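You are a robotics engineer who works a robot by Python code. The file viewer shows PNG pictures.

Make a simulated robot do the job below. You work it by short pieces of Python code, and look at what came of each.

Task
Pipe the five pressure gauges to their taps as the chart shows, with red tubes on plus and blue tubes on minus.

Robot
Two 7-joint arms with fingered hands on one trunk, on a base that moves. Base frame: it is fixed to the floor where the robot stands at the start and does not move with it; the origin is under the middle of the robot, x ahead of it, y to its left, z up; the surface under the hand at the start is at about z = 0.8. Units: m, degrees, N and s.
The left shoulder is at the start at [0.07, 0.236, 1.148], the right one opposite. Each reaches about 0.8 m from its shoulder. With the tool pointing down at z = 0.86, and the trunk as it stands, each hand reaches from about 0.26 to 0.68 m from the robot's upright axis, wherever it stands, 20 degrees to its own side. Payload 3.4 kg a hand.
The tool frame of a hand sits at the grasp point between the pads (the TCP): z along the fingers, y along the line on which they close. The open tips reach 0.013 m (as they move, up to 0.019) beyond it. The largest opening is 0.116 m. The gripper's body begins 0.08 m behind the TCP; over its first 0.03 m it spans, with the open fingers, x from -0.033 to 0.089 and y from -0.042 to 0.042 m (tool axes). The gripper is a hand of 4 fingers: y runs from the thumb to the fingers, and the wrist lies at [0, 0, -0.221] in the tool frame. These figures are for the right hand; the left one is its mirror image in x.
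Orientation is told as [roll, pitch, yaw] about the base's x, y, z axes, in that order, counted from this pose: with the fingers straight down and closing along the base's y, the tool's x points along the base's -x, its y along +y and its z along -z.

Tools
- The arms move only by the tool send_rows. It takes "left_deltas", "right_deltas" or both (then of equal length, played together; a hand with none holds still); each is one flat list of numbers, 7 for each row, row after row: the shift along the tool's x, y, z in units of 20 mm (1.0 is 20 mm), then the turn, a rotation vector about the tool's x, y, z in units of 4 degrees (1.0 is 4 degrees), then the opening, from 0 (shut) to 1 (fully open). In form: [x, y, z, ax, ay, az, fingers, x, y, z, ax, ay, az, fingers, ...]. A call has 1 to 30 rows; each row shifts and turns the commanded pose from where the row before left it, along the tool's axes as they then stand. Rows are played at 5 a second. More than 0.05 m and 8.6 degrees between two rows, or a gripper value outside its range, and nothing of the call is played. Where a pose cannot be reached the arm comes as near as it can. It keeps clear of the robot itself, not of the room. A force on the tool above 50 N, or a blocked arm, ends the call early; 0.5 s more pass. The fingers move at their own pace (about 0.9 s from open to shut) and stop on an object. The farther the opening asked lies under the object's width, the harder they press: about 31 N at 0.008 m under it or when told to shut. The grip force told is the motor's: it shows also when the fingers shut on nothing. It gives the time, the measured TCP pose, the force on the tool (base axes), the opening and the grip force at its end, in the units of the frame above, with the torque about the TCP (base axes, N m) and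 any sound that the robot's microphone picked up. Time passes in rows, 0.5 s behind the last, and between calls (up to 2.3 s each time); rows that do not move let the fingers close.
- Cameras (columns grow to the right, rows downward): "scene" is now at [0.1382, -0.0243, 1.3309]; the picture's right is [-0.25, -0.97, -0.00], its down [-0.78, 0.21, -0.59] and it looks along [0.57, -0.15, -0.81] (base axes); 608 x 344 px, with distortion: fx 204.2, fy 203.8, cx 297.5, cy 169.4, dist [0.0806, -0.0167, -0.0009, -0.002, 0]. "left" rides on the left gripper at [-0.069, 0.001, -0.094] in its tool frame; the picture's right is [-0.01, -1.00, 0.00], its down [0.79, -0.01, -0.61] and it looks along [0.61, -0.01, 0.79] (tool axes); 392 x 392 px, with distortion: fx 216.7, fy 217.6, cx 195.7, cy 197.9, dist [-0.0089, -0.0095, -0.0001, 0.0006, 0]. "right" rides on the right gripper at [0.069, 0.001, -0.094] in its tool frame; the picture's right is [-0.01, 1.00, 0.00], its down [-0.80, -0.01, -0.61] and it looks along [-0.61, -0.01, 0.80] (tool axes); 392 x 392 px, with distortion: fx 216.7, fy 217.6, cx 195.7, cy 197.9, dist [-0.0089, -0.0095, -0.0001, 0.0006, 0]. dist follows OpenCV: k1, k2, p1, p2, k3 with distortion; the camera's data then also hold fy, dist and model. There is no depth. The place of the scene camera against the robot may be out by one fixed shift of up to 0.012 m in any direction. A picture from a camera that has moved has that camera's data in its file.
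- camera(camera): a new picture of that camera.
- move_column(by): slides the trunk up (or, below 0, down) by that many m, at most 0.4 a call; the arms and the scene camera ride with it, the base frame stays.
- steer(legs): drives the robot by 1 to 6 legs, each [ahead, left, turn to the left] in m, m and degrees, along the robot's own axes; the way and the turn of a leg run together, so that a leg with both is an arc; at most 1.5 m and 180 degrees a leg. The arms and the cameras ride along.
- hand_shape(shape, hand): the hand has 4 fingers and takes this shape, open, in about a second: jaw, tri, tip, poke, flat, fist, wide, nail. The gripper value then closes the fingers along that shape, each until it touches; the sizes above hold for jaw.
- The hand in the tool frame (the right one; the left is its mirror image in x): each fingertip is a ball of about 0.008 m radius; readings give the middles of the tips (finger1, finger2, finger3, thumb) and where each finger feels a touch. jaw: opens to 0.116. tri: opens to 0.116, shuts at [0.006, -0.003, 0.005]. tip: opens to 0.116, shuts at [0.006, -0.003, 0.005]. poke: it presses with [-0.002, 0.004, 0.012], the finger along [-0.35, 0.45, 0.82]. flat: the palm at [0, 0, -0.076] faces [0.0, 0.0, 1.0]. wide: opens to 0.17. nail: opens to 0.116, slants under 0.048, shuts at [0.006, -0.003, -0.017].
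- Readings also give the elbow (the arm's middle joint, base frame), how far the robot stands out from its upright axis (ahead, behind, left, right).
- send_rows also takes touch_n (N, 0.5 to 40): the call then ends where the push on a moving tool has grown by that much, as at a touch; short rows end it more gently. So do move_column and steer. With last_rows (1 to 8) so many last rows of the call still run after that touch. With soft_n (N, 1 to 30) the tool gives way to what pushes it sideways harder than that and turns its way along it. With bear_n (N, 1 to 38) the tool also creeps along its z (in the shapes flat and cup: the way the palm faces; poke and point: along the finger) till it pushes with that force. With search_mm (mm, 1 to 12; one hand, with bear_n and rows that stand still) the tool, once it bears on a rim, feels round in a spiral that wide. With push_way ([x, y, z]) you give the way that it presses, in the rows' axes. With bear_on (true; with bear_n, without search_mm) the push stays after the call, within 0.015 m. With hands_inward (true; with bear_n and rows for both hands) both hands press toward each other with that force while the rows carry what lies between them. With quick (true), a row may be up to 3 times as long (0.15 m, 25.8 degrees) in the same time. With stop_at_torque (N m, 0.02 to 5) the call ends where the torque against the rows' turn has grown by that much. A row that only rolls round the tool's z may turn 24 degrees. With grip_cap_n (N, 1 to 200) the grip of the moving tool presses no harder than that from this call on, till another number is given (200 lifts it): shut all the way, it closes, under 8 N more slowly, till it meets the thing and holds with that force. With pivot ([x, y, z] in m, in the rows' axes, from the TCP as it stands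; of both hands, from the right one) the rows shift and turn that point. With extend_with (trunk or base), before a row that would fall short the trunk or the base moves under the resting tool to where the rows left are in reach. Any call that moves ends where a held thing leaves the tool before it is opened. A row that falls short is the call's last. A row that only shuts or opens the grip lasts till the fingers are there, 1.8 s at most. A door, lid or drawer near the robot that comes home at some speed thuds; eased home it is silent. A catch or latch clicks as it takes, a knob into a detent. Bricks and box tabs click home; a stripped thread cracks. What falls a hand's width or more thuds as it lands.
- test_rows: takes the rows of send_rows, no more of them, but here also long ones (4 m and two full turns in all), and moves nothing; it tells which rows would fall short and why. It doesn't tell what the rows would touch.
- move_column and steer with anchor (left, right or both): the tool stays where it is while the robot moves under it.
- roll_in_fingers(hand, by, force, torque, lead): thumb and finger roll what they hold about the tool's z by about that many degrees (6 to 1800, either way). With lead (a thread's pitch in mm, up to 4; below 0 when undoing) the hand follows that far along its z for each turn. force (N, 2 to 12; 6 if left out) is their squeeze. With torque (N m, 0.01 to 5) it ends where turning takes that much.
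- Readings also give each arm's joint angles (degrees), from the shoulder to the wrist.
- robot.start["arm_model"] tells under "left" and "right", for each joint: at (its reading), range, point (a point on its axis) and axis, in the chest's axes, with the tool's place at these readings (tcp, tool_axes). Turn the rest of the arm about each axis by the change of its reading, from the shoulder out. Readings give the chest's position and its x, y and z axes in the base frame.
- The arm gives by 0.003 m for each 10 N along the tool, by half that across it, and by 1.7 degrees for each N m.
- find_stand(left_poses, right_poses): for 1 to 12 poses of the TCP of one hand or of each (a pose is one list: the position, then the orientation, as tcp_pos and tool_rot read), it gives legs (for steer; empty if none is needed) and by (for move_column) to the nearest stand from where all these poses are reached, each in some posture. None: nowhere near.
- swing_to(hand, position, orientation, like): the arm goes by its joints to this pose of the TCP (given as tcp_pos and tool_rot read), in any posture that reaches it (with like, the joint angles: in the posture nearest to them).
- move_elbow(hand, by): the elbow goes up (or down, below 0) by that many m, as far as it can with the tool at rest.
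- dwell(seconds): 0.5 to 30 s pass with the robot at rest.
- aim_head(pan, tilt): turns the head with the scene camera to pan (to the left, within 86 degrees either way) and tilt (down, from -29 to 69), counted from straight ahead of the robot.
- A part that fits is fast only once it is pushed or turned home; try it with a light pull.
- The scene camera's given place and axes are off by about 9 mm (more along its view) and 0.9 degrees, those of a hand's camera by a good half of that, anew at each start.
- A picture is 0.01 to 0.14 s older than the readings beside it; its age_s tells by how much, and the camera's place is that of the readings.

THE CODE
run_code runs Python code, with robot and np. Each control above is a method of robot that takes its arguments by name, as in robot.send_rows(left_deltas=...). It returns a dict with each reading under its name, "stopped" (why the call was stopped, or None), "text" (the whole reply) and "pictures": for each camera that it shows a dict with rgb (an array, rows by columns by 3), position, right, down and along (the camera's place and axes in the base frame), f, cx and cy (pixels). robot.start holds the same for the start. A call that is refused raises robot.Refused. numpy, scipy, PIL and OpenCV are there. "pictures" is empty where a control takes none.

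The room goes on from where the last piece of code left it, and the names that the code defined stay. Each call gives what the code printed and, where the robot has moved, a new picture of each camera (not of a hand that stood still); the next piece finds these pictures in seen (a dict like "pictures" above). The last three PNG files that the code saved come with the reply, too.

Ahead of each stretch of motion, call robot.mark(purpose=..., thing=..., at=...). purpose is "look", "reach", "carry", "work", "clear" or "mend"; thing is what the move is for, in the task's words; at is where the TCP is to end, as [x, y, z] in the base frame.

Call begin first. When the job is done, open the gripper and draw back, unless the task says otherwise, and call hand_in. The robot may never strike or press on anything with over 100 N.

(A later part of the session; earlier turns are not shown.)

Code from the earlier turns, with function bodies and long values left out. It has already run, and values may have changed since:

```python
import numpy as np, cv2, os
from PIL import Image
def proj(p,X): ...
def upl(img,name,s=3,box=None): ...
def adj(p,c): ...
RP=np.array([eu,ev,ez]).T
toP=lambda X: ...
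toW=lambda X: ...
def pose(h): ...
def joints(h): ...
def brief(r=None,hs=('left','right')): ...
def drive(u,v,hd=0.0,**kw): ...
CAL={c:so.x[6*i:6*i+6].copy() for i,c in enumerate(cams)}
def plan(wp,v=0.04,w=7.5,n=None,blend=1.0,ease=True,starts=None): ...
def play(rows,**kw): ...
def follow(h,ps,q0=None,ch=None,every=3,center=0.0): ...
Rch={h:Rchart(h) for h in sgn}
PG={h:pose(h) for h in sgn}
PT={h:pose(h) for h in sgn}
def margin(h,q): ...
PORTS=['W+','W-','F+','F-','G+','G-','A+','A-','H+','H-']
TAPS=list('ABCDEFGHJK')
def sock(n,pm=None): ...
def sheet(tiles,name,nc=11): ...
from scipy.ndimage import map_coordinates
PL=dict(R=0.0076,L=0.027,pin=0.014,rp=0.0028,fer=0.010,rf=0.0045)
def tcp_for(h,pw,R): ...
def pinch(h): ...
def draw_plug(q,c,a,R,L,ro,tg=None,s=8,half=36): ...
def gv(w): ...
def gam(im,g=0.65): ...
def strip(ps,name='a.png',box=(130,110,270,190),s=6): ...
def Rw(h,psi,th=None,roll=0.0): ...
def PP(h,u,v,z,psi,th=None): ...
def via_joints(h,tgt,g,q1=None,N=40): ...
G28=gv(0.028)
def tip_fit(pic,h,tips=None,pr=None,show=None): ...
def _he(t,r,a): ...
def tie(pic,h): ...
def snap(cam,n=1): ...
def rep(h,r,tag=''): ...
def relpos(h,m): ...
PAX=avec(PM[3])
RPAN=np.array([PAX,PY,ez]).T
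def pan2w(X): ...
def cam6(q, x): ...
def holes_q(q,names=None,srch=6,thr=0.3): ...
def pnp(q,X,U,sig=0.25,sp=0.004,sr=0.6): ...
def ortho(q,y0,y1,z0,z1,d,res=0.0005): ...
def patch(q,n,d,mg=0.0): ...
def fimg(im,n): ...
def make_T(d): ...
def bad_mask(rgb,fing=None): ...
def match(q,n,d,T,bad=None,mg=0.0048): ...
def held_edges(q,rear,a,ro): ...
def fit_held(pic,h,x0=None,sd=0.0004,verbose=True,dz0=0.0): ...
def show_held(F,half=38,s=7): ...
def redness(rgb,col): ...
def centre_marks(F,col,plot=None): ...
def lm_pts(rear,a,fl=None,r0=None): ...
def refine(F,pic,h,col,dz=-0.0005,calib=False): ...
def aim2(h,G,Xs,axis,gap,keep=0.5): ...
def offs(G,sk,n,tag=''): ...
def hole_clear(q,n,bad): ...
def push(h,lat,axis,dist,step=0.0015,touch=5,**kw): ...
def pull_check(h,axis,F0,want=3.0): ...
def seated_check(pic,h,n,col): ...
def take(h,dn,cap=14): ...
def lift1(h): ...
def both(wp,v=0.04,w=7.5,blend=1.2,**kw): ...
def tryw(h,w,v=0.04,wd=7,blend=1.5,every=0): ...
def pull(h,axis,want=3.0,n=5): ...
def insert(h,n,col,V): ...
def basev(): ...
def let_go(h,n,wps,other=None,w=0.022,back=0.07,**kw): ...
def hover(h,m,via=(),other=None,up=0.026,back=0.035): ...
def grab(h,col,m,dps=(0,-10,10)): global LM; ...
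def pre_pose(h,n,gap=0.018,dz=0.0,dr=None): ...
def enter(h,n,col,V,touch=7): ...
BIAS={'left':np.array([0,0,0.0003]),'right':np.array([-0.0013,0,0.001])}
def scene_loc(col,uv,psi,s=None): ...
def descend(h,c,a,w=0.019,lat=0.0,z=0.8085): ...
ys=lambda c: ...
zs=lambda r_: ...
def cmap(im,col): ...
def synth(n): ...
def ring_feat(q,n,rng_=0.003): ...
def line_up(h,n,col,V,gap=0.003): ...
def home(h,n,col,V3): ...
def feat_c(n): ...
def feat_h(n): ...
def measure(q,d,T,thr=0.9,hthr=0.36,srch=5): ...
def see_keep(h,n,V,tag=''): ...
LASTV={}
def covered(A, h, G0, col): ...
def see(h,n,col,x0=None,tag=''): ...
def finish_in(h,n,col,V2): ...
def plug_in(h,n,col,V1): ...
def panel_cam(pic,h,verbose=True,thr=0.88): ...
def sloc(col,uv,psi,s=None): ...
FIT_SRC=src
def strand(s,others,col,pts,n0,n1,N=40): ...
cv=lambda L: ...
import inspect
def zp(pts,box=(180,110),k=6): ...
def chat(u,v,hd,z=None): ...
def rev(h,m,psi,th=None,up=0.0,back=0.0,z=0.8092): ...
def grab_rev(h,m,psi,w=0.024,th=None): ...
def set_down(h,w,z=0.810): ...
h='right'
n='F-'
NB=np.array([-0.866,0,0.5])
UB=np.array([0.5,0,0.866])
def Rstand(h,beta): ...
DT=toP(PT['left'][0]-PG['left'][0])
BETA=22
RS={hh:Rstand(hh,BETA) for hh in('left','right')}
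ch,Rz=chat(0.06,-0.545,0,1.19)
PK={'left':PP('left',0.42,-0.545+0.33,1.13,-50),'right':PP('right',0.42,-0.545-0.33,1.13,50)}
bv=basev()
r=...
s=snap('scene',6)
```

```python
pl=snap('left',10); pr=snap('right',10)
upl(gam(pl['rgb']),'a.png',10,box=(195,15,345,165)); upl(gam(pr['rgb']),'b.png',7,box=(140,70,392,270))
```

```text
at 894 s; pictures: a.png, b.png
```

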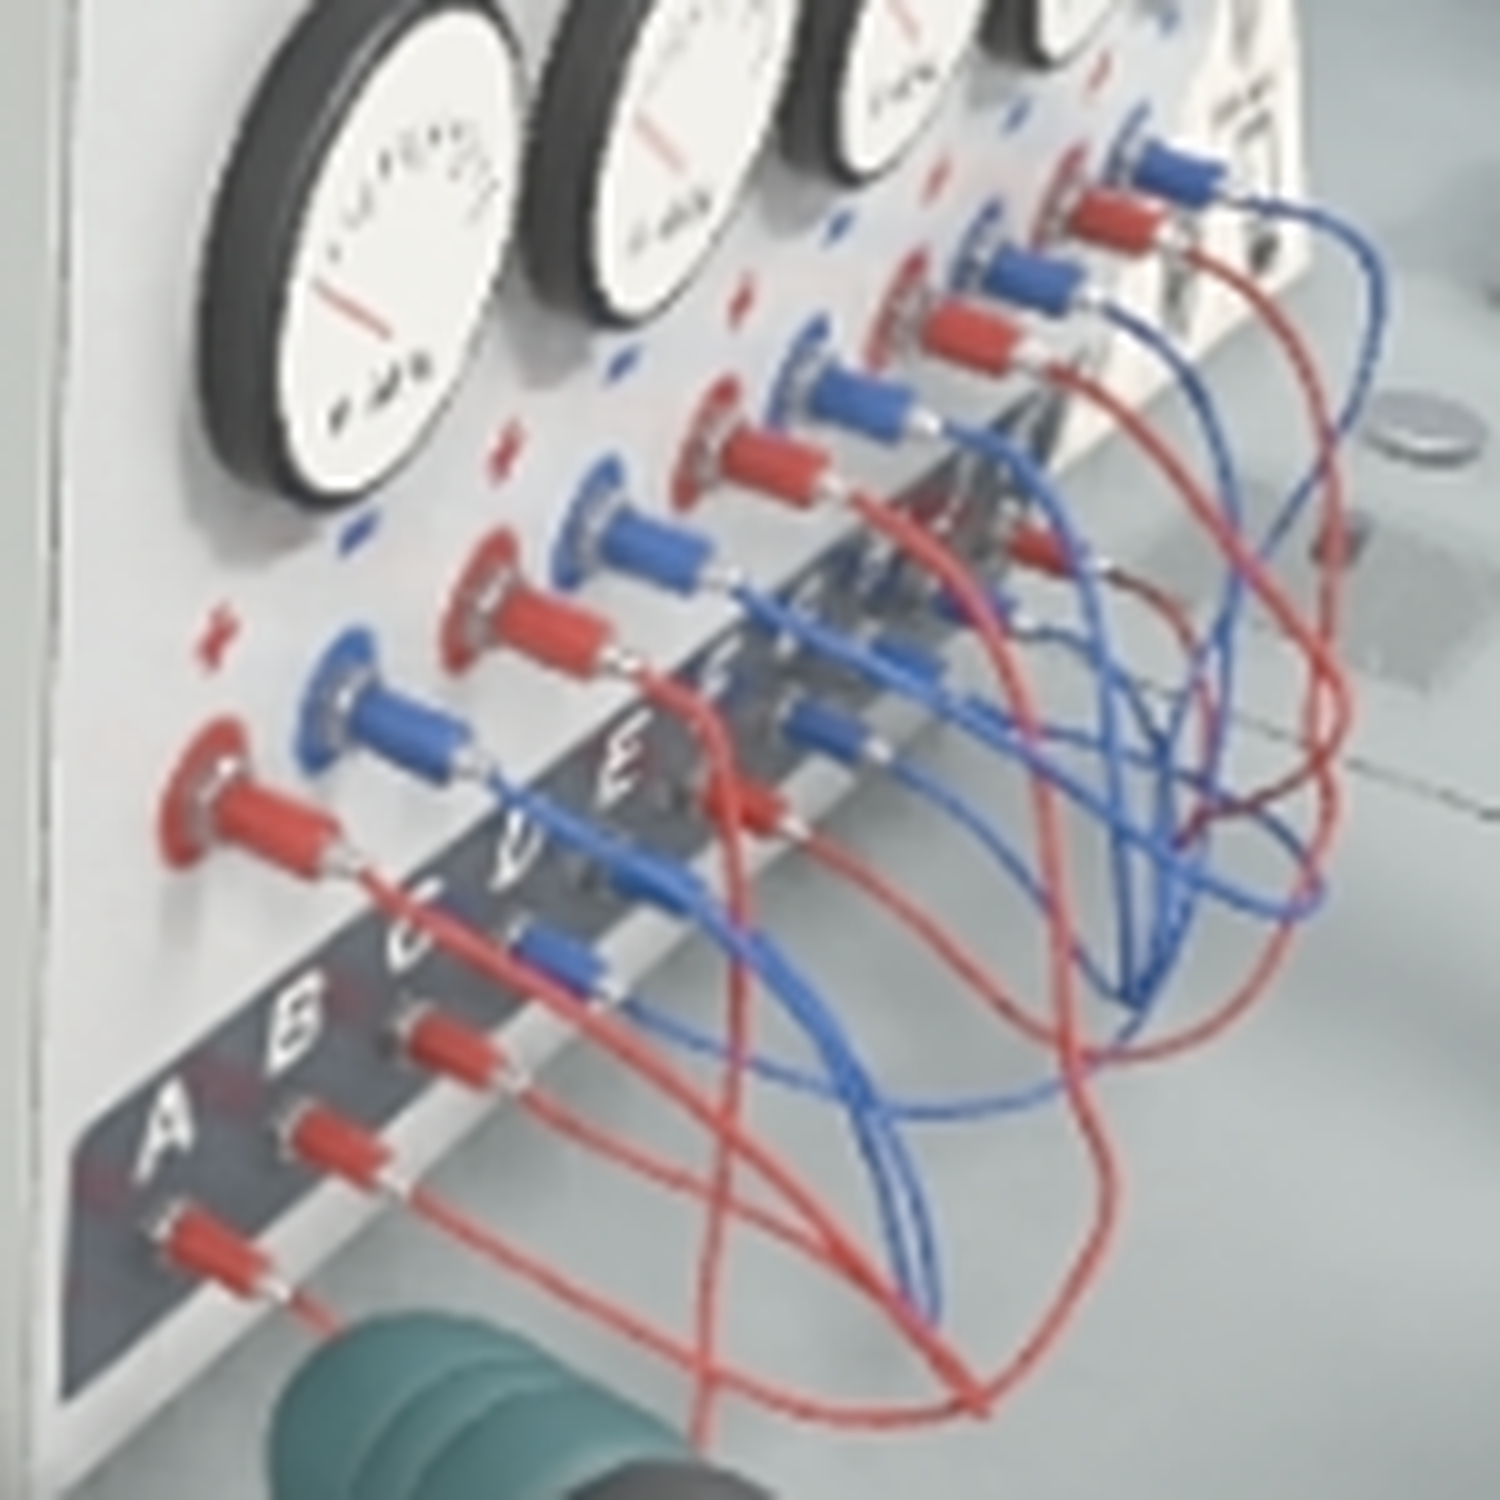

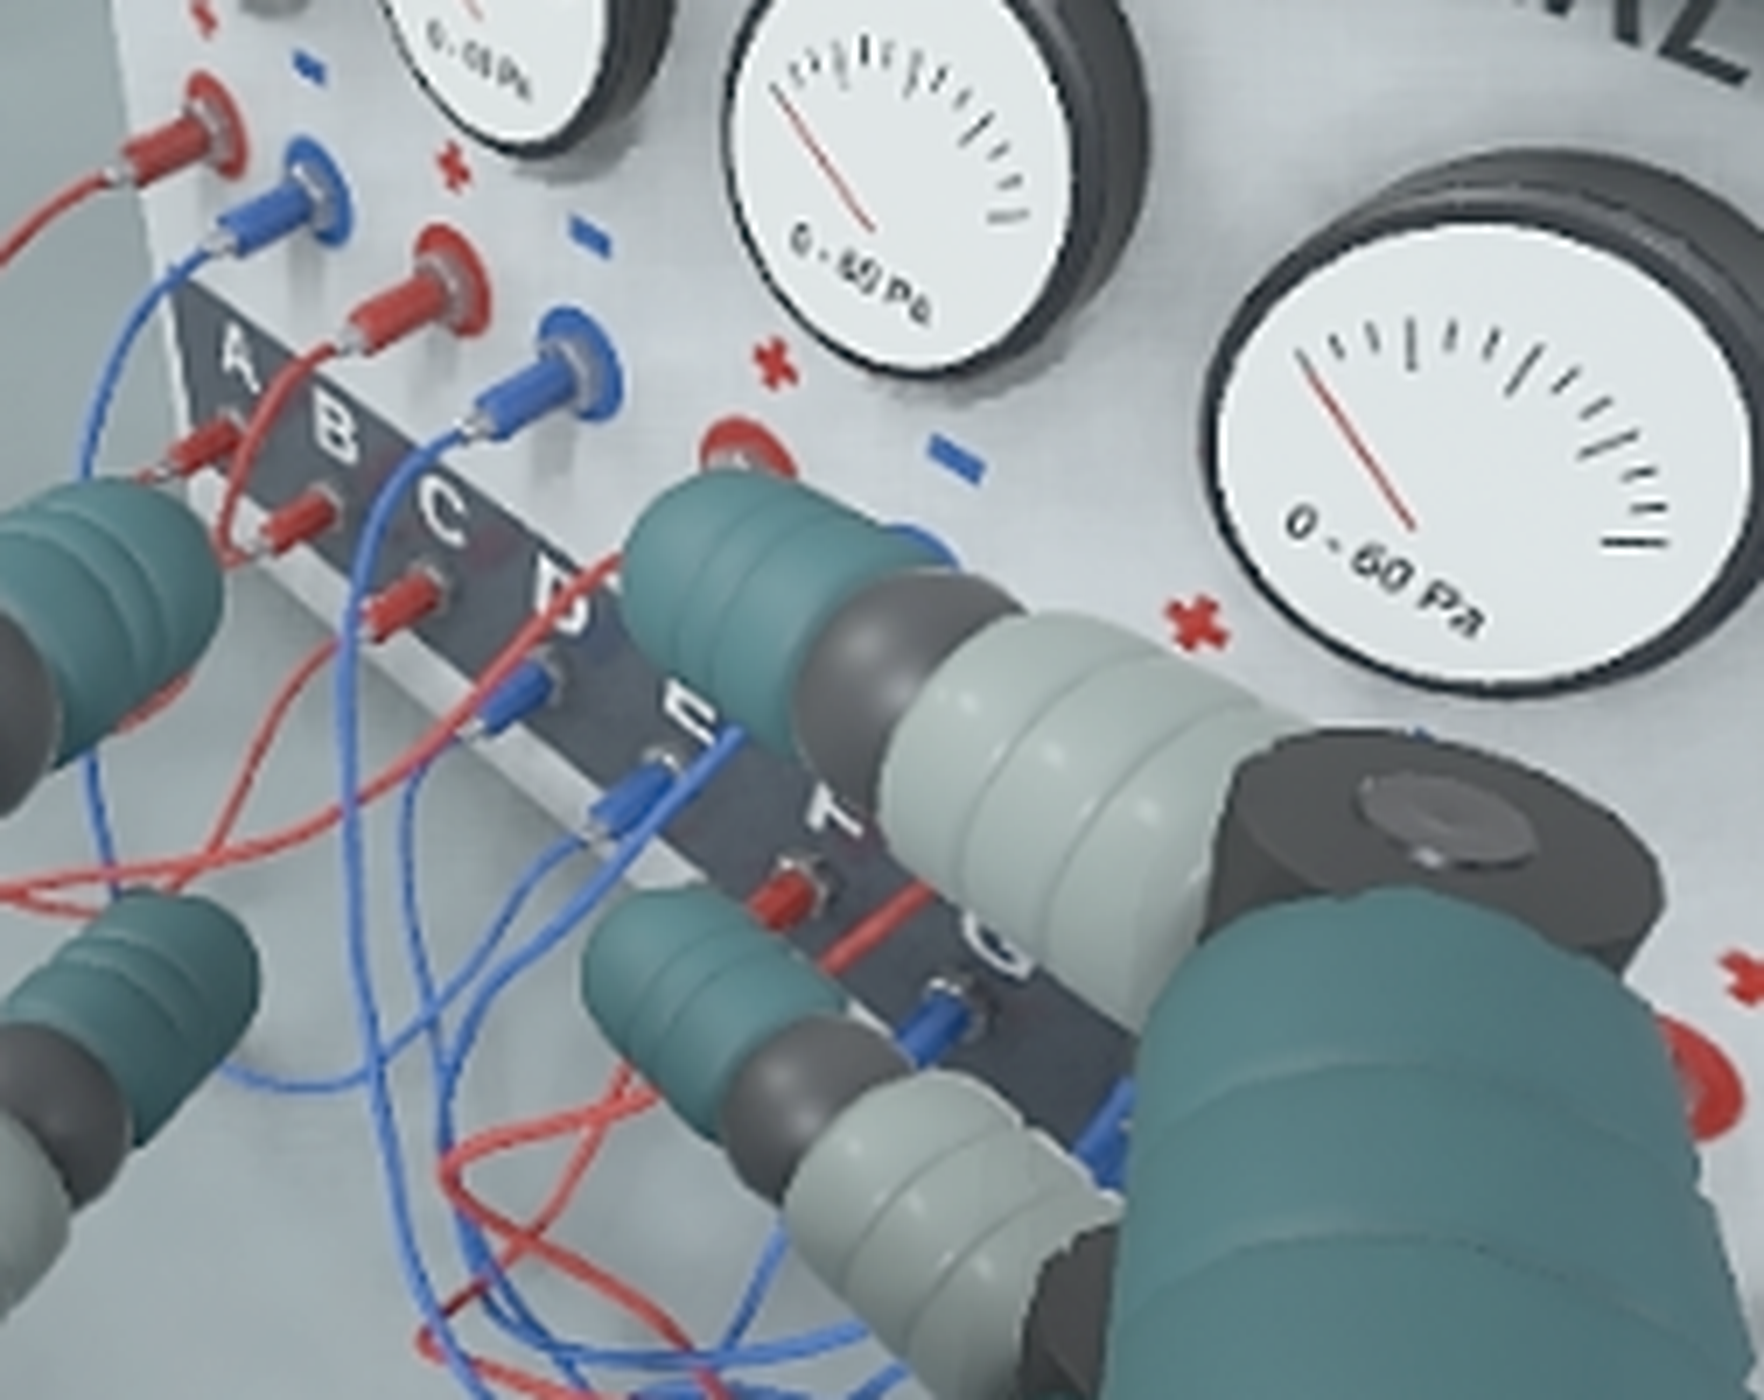

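```python
print(PL)
pl=snap('left',24); s=snap('scene',24)
def profile(pic,cam,n,col):
    q=adj(pic,CAL[cam]); t=np.arange(-0.045,0.02,0.0005); c=sock(n)
    C=redness(pic['rgb'].astype(float),col); d=q['position']-c; d-=PAX*(d@PAX); d/=np.linalg.norm(d); b=np.cross(PAX,d)
    X=np.array([[c+PAX*a+b*y for a in t] for y in np.arange(-0.018,0.0181,0.0005)]); U=proj(q,X.reshape(-1,3))
    im=np.stack([map_coordinates(pic['rgb'][...,k].astype(float),[U[:,1],U[:,0]],order=3) for k in range(3)],-1).reshape(len(X),len(t),3)
    return np.clip(im,0,255).astype(np.uint8)
for pic,cam,name in [(pl,'left','a.png'),(s,'scene','b.png')]:
    ims=[profile(pic,cam,n,'red') for n in PORTS]; ims2=[profile(pic,cam,n,'red') for n in TAPS]
    big=np.hstack([np.vstack(ims),np.vstack(ims2)]).copy()
    for x in (40,90,170,220): big[::4,x]=[0,255,0]
    upl(gam(big),name,2)
```

```text
{'R': np.float64(0.006474081101703478), 'L': np.float64(0.025218118075114124), 'pin': 0.014, 'rp': 0.0028, 'fer': 0.01, 'rf': 0.0045}
at 894 s; pictures: a.png, b.png
```

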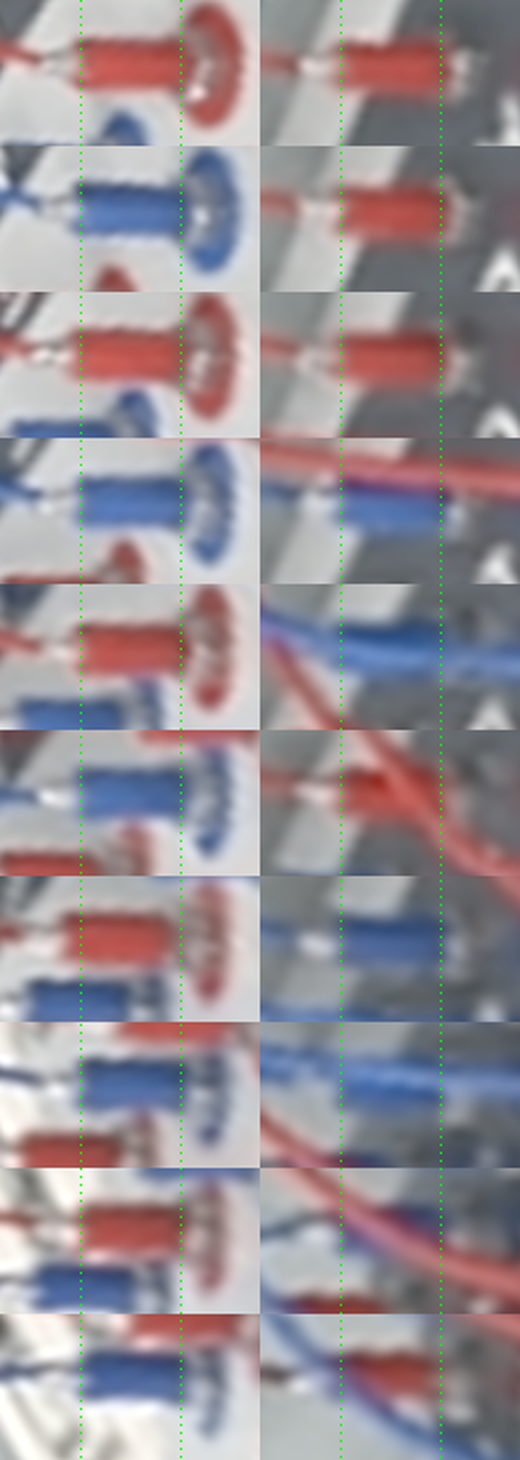

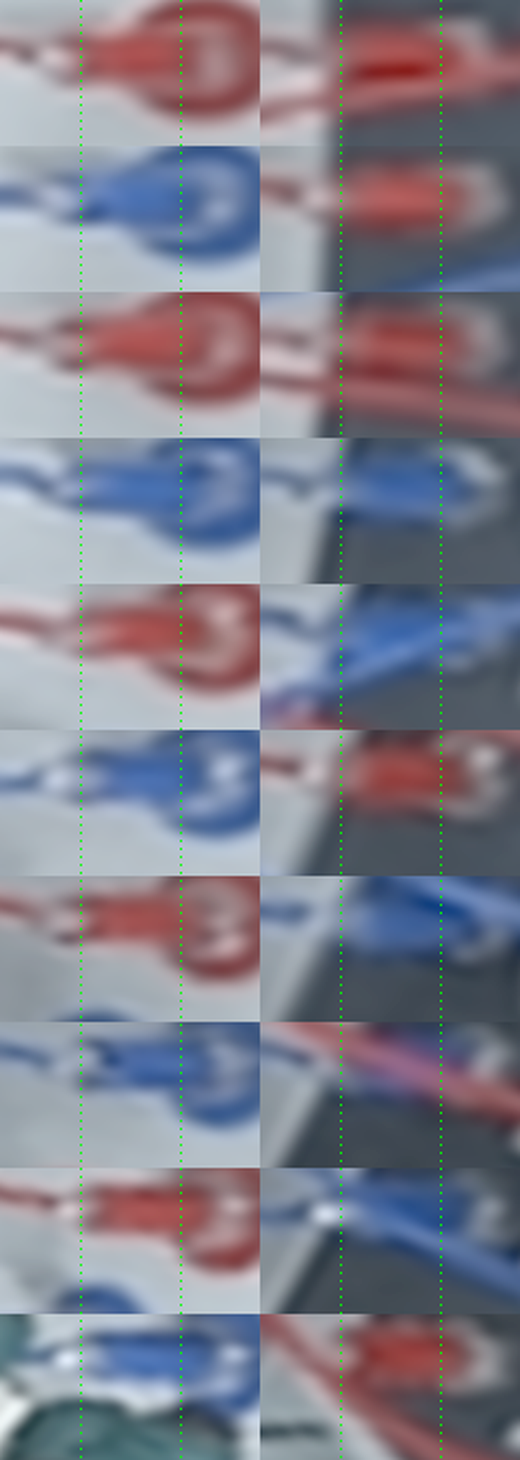

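```python
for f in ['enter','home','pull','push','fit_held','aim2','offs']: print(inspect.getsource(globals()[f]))
h='right'; n='A+'; col='red'
robot.mark(purpose='mend',thing='red plug in the AIRLOCK plus port, pulled 4 mm out',at=[float(x) for x in pre_pose(h,n,-0.012,0)[0]])
r=drive(-0.04,-0.52); brief(r)
pr=snap('right',24); pl=snap('left',24)
def sheet(pic,cam,name):
    big=np.hstack([np.vstack([profile(pic,cam,n,'red') for n in PORTS]),np.vstack([profile(pic,cam,n,'red') for n in TAPS])]).copy()
    for x in (40,90,170,220): big[::4,x]=[0,255,0]
    return gam(big)
upl(np.hstack([sheet(pl,'left',''),sheet(pr,'right','')]),'a.png',2); upl(gam(pr['rgb']),'b.png',3)
```

```text
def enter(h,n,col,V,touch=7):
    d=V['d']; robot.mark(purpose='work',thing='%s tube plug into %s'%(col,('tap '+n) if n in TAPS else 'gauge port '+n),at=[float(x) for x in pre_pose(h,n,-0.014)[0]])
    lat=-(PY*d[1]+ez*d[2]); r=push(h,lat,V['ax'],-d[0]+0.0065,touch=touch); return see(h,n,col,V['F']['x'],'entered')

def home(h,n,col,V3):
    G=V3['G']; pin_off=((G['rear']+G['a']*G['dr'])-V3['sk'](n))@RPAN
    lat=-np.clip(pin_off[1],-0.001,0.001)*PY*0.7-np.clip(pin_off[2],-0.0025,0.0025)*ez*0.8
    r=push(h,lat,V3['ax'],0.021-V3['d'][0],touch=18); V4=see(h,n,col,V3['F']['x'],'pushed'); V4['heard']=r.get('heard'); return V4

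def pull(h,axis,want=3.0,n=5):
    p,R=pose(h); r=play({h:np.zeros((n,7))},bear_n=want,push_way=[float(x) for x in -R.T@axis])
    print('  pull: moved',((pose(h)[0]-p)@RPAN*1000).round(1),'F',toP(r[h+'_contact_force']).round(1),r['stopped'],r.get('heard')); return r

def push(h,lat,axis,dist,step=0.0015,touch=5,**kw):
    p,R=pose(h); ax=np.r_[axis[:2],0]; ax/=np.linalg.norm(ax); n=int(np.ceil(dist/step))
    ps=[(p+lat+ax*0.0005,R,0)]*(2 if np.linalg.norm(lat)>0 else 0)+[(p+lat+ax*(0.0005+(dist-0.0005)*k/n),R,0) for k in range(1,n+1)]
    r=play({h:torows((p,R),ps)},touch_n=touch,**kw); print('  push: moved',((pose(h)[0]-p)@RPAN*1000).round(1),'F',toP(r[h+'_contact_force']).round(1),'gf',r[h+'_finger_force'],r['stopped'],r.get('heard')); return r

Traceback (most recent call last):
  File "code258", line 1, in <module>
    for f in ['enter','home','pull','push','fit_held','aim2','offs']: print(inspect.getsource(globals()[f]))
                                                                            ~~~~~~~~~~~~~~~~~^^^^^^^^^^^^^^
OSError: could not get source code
at 894 s; pictures: none, as the robot has not moved
```

```python
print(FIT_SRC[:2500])
h='right'; n='A+'; col='red'
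robot.mark(purpose='mend',thing='red plug in the AIRLOCK plus port, pulled 4 mm out',at=[float(x) for x in pre_pose(h,n,-0.012,0)[0]])
r=drive(-0.04,-0.52); brief(r)
pr=snap('right',24); pl=snap('left',24)
def sheet(pic,cam):
    big=np.hstack([np.vstack([profile(pic,cam,n,'red') for n in PORTS]),np.vstack([profile(pic,cam,n,'red') for n in TAPS])]).copy()
    for x in (40,90,170,220): big[::4,x]=[0,255,0]
    return gam(big)
upl(np.hstack([sheet(pl,'left'),sheet(pr,'right')]),'a.png',2); upl(gam(pr['rgb']),'b.png',3)
```

```text
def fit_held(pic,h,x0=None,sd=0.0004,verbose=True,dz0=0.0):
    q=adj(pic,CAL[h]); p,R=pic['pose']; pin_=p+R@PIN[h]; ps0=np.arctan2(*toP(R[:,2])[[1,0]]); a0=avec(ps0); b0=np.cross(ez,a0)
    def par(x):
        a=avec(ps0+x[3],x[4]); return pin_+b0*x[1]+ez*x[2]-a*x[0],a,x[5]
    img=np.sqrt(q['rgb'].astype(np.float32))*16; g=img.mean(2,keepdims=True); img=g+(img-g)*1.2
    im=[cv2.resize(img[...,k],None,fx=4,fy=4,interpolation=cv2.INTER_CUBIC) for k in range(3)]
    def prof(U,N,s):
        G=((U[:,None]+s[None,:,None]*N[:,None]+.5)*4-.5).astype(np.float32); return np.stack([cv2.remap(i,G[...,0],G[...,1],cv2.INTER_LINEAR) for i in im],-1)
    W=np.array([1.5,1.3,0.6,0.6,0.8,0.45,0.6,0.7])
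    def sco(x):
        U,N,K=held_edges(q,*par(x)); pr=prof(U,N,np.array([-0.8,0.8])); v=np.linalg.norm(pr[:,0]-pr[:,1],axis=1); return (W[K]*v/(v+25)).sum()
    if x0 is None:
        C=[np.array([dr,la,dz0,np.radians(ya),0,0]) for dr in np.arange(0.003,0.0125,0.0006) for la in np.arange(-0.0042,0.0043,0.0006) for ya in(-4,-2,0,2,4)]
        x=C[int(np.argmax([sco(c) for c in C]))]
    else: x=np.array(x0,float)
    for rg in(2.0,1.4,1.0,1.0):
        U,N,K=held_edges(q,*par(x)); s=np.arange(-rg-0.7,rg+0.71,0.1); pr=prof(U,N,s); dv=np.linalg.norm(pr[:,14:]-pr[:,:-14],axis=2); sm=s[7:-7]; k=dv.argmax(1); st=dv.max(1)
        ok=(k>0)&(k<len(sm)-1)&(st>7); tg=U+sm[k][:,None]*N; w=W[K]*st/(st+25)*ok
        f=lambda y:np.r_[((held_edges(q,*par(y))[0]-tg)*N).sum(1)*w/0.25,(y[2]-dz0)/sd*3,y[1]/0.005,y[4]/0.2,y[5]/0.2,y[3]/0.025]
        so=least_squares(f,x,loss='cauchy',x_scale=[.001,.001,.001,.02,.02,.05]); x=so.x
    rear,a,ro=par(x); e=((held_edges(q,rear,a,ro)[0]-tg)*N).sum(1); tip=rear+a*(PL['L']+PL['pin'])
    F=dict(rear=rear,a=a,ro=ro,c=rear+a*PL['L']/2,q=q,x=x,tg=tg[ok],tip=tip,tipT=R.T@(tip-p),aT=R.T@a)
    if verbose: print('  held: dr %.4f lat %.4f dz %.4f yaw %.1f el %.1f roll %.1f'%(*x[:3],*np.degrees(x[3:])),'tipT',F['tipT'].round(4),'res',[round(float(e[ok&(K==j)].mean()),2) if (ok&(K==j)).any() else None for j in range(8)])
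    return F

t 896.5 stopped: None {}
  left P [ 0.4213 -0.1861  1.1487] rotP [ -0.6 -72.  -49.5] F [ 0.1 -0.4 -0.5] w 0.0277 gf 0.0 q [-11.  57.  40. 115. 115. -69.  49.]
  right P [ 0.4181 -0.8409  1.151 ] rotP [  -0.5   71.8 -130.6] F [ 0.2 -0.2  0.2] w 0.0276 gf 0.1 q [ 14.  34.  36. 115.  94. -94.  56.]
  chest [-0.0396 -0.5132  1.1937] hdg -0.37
at 897 s; pictures: scene, right, left, a.png, b.png
```

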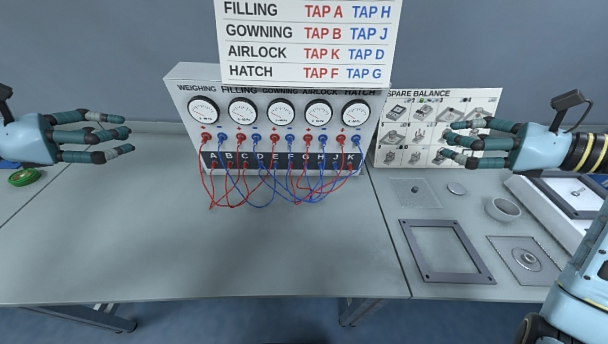

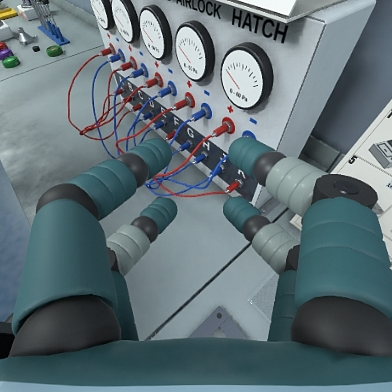

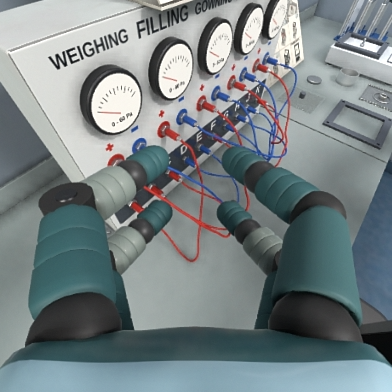

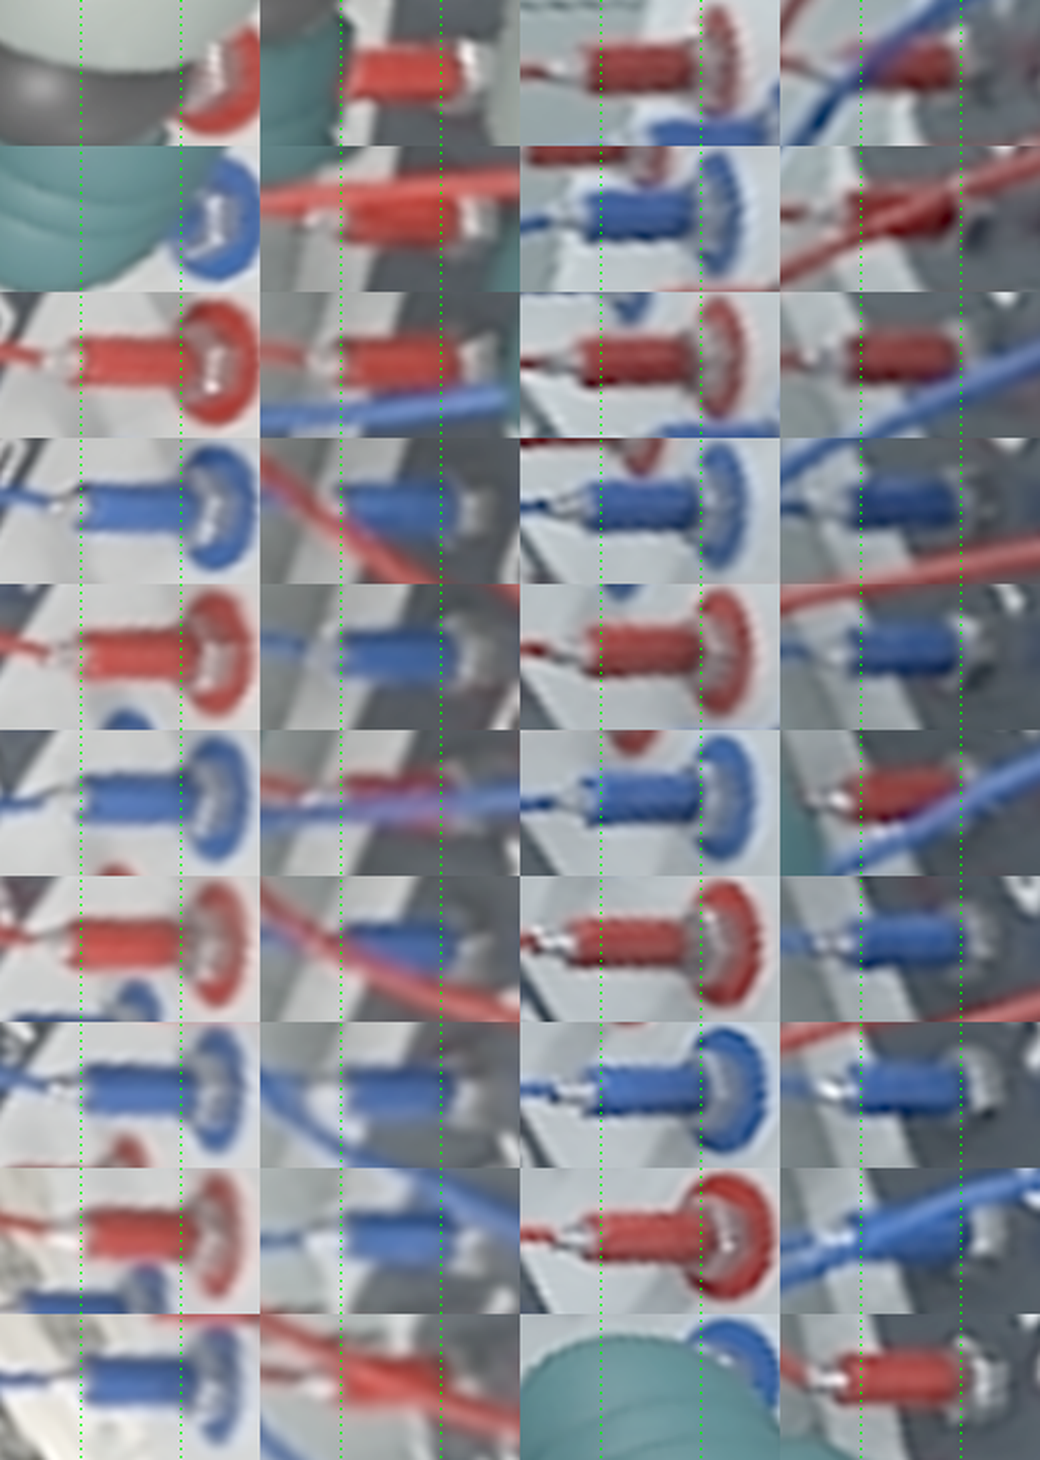

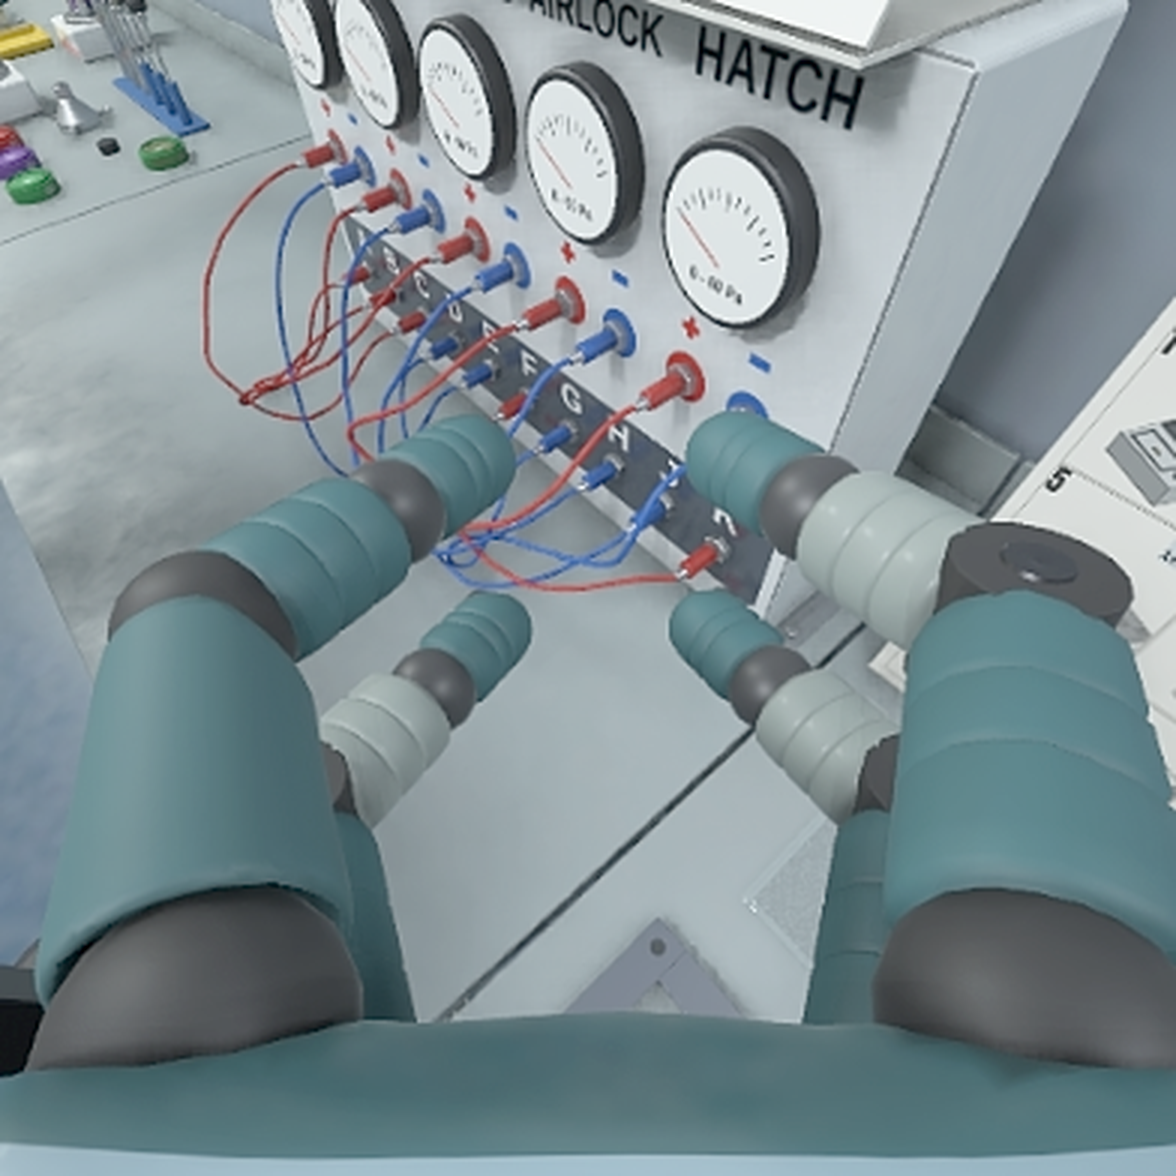

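```python
vn=toP(sock(n))[1]; g22=gv(0.022)
w=[(*PP(h,0.47,-0.65,1.09,20),G28),(*PP(h,0.535,vn-0.003,1.035,2),g22),(*pre_pose(h,n,0.012,0.010),g22)]
rows=tryw(h,w+[(*pre_pose(h,n,-0.01,0),g22)],every=4,v=0.03)
r=both({h:w},v=0.03); brief(r,[h])
A=snap(h,8); sk_,ax_,q_,FF=panel_cam(A,h); print(((sk_(n)-sock(n))@RPAN*1000).round(1))
upl(gam(A['rgb']),'a.png',3)
qd=adj(A,CAL[h]); Image.fromarray(np.hstack([draw_plug(qd,sk_(k)-ax_*(PL['L']/2+o),ax_,PL['R'],PL['L'],0.0,half=30,s=7) for k,o in [('A+',0.004),('K',0.0),('J',0.0)]])).save('b.png')
```

```text
0 [ 0.421 -0.832  1.149] [  7.  40.  35. 117.  98. -84.  57.] e 0.000 0.0 wr [ 0.28 -0.99  1.22] el [ 0.07 -0.94  1.  ]
    4 [ 0.448 -0.732  1.127] [  0.  46.  15. 137.  66. -58.  89.] e 0.000 0.0 wr [ 0.27 -0.85  1.2 ] el [ 0.05 -0.95  1.01]
    8 [ 0.486 -0.633  1.097] [ 15.  20. -20. 137.   8. -72. 110.] e 0.000 0.0 wr [ 0.28 -0.69  1.17] el [ 0.12 -0.83  0.95]
    12 [ 0.554 -0.57   1.041] [ 19.  -2. -32. 112. -27. -66. 121.] e 0.000 0.0 wr [ 0.34 -0.57  1.11] el [ 0.14 -0.73  0.94]
    15 [ 0.603 -0.567  1.01 ] [ 24.  -4. -30.  97. -29. -57. 125.] e 0.000 0.0 wr [ 0.39 -0.57  1.08] el [ 0.16 -0.72  0.96]
16 rows; end q [ 24.  -4. -30.  97. -29. -57. 125.] max e 0.001 | every row is in reach
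t 900.2 stopped: None {"right joints allow a turn about the tool's z of": [10.0, -360.0]}
  right P [ 0.5827 -0.5694  1.0217] rotP [ -0.1  72.3 179.8] F [-0.4 -0.   0.1] w 0.0211 gf 0.1 q [ 20.  -6. -30. 104. -31. -60. 122.]
  chest [-0.0382 -0.5148  1.1951] hdg -0.38
  panel fit [ 1.6 -1.6 -0.5] [ 0.03  0.15 -0.21] tG+ rG+ tG- rG- tA+ rA+ tA- tH+ rH+ tcR | off: {'tcR': [0.4, -0.0]}
[-1.4  1.8  0.8]
at 900 s; pictures: scene, right, a.png, b.png
```

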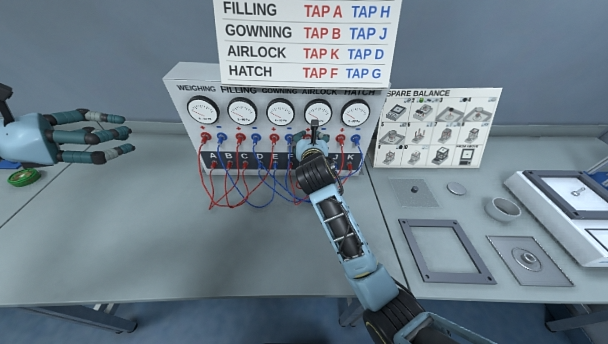

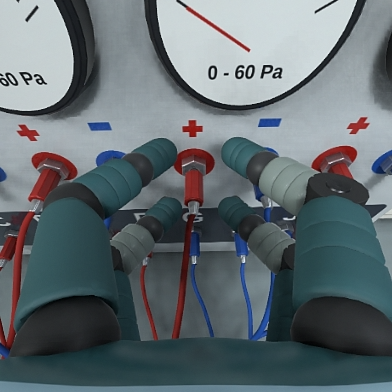

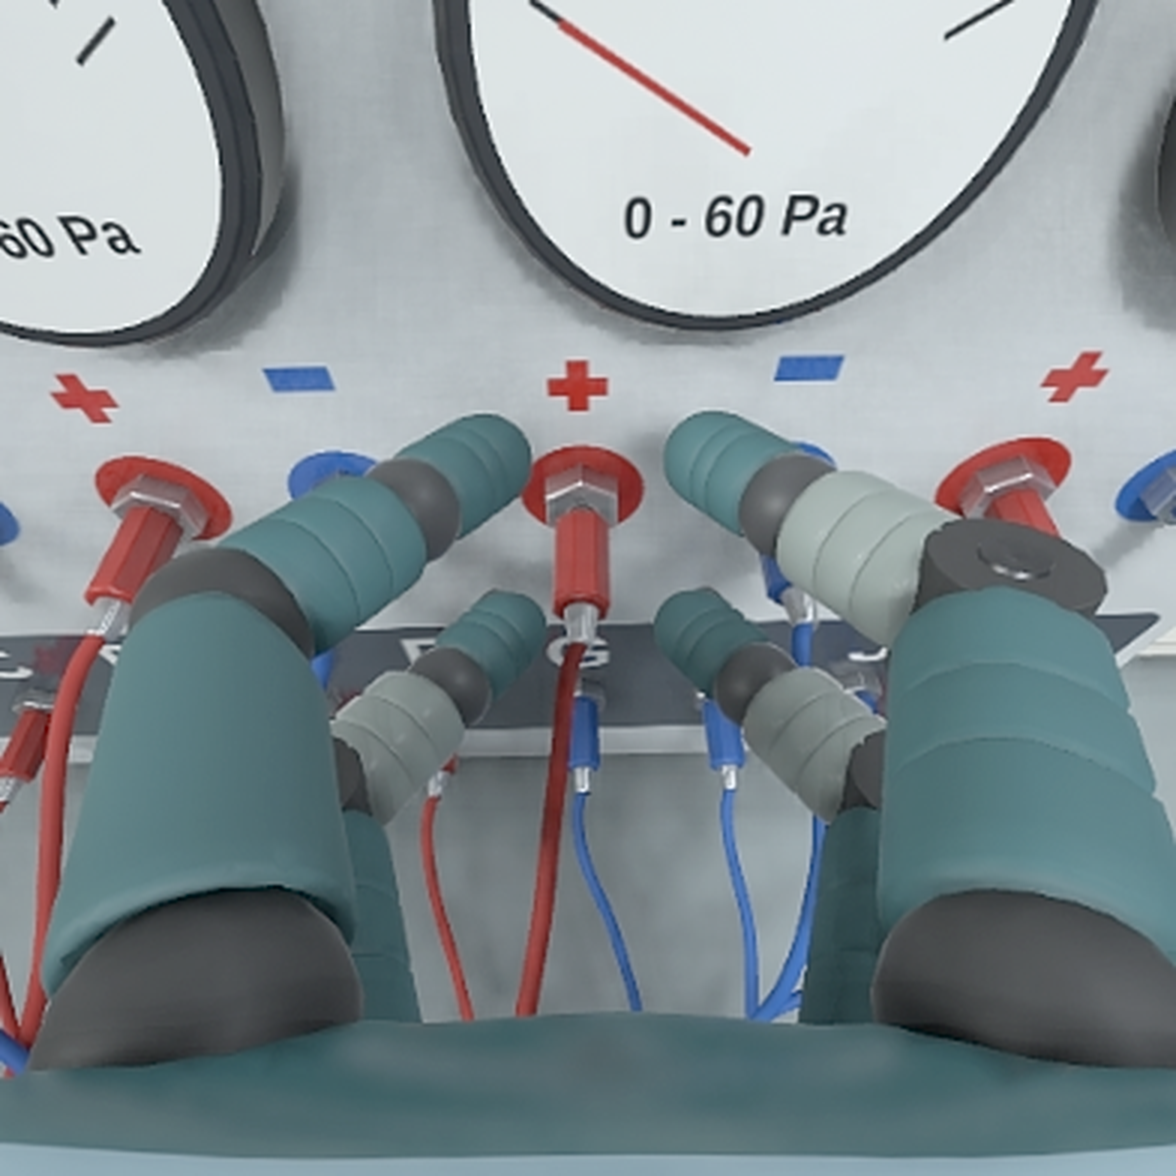

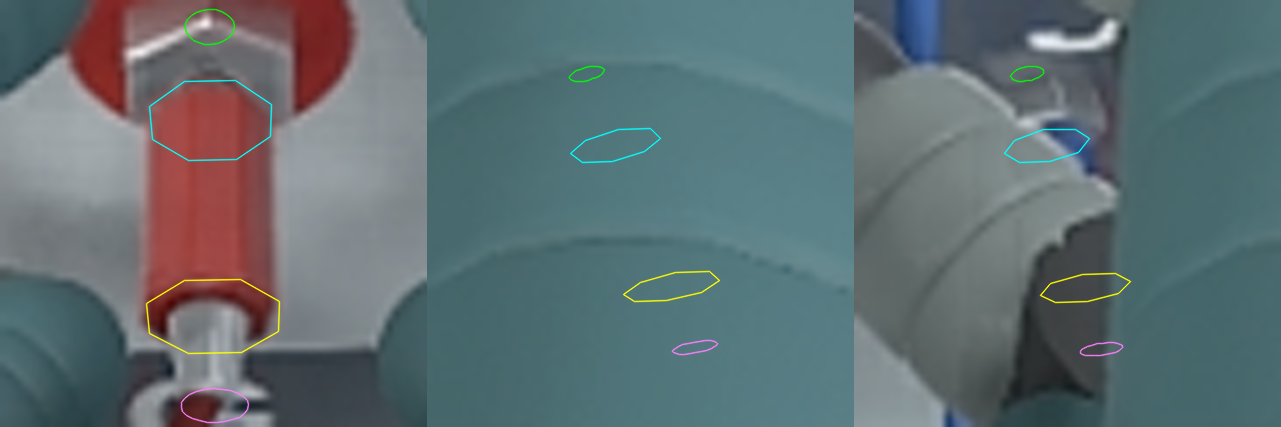

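```python
print(BIAS)
Rg=Rw(h,0.0); pw=sk_(n)-ax_*(PL['L']+0.004-0.0072); tp=tcp_for(h,pw,Rg); p,R=pose(h)
rows,ps=plan({h:[(tp+(p-tp)*[0.3,0.3,0.15],Rg,g22),(tp,Rg,gv(0.019))]},v=0.012,blend=0.8); r=play(rows,touch_n=4); brief(r,[h])
A=snap(h,4); sk_,ax_,q_,FF=panel_cam(A,h); d=(pinch(h)-(sk_(n)-ax_*(PL['L']+0.004)))@RPAN*1000; print('pinch from rear mm',d.round(1))
strip([A],'a.png',box=(135,130,265,260),s=5)
```

```text
{'left': array([0.    , 0.    , 0.0003]), 'right': array([-0.0013,  0.    ,  0.001 ])}
t 901.5 stopped: None {"right joints allow a turn about the tool's z of": [10.0, -360.0]}
  right P [ 0.6024 -0.5654  1.0108] rotP [   0.4   71.5 -180. ] F [-0.7 -0.2 -0.4] w 0.0183 gf 0.0 q [ 22.  -6. -29.  98. -30. -58. 124.]
  chest [-0.0379 -0.5148  1.195 ] hdg -0.38
  panel fit [ 0.3 -1.5 -1.7] [0.11 0.01 0.07] tG+ rG+ tG- rG- tA+ rA+ tA- rH+ | off: {}
pinch from rear mm [ 6.8  0.4 -1. ]
at 902 s; pictures: scene, right, a.png
```

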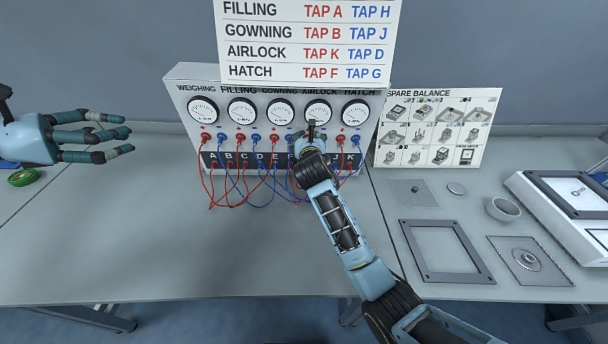

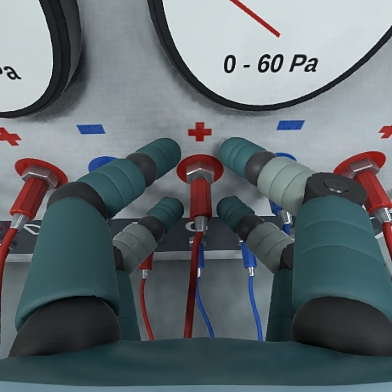

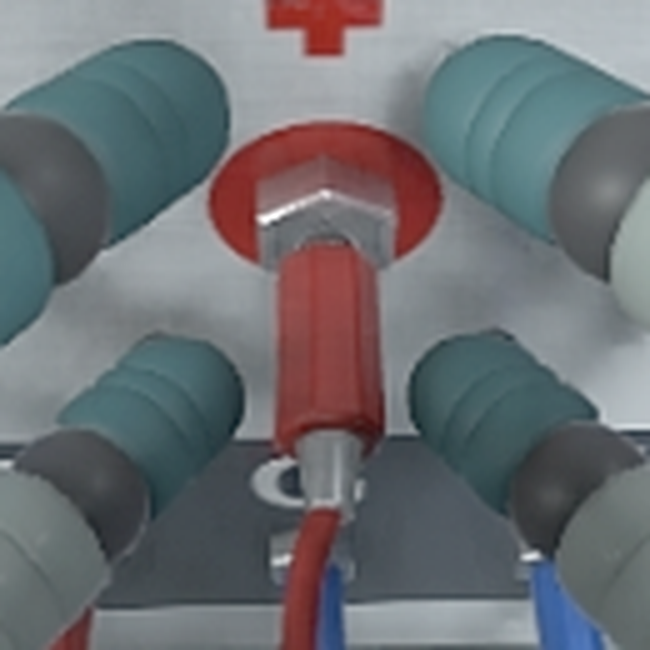

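```python
r=play({h:np.array([[0]*7]*2)},grip_cap_n=22); rep(h,r,'shut')
LASTV.pop(h,None); V3=see(h,n,col,None,'gripped')
robot.mark(purpose='mend',thing='red plug in the AIRLOCK plus port: press home again',at=[float(x) for x in pre_pose(h,n,-0.014,0)[0]])
V4=home(h,n,col,V3); print(V4['heard'])
r=pull(h,V4['ax'],want=1.5); V5=see(h,n,col,V4['F']['x'],'pulled')
strip([V3['A'],V4['A'],V5['A']],box=(145,130,255,260),s=4)
```

```text
shut pinch [ 0.601  -0.565   0.9913] F [ 0.8  2.  -0.8] gf 22.2 w 0.0002 tips [[0.0194, 0.0062, 0.0044], [-0.0182, 0.0131, 0.0043], [-0.0186, -0.0102, 0.0048], [0.019, -0.0035, 0.0029]] touch [None, [-0.0184, 0.0077, 0.004], [-0.0186, -0.0052, 0.0053], None] None None
  refined: dr 0.0066 el 1.2 tipT [-0.0086  0.0004  0.0354] res [-0.01  0.14 -0.04]
  panel fit [ 0.4 -1.7 -1.5] [0.11 0.09 0.16] tG+ rG+ tG- rG- tA- rA- rH+ | off: {}
  gripped tip from mouth: depth 9.2 left -0.1 up 0.2 mm; yaw -0.3 el 1.2
  push: moved [ 4.8 -0.1 -0.7] F [-13.7  -0.2  -0.8] gf 22.0 None None
  refined: dr 0.0069 el 6.6 tipT [-0.0056  0.0007  0.0338] res [-0.04 -0.07  0.09]
  panel fit [ 1.2 -0.9 -0.7] [ 0.12  0.01 -0.1 ] rG+ tG- rG- tA- rA- rH+ | off: {}
  pushed tip from mouth: depth 14.3 left 0.2 up 3.5 mm; yaw 0.3 el 6.6
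None
  pull: moved [-1.9 -0.8  0.5] F [5.1 1.  0.4] None None
  refined: dr 0.0064 el 2.6 tipT [-0.0078  0.      0.0353] res [-0.01  0.01  0.01]
  panel fit [ 1.4 -0.6 -2.1] [0.09 0.04 0.05] rG+ tG- rG- tA- rA- rH+ | off: {}
  pulled tip from mouth: depth 13.4 left 0.5 up 0.3 mm; yaw 1.1 el 2.6
at 907 s; pictures: scene, right, a.png
```

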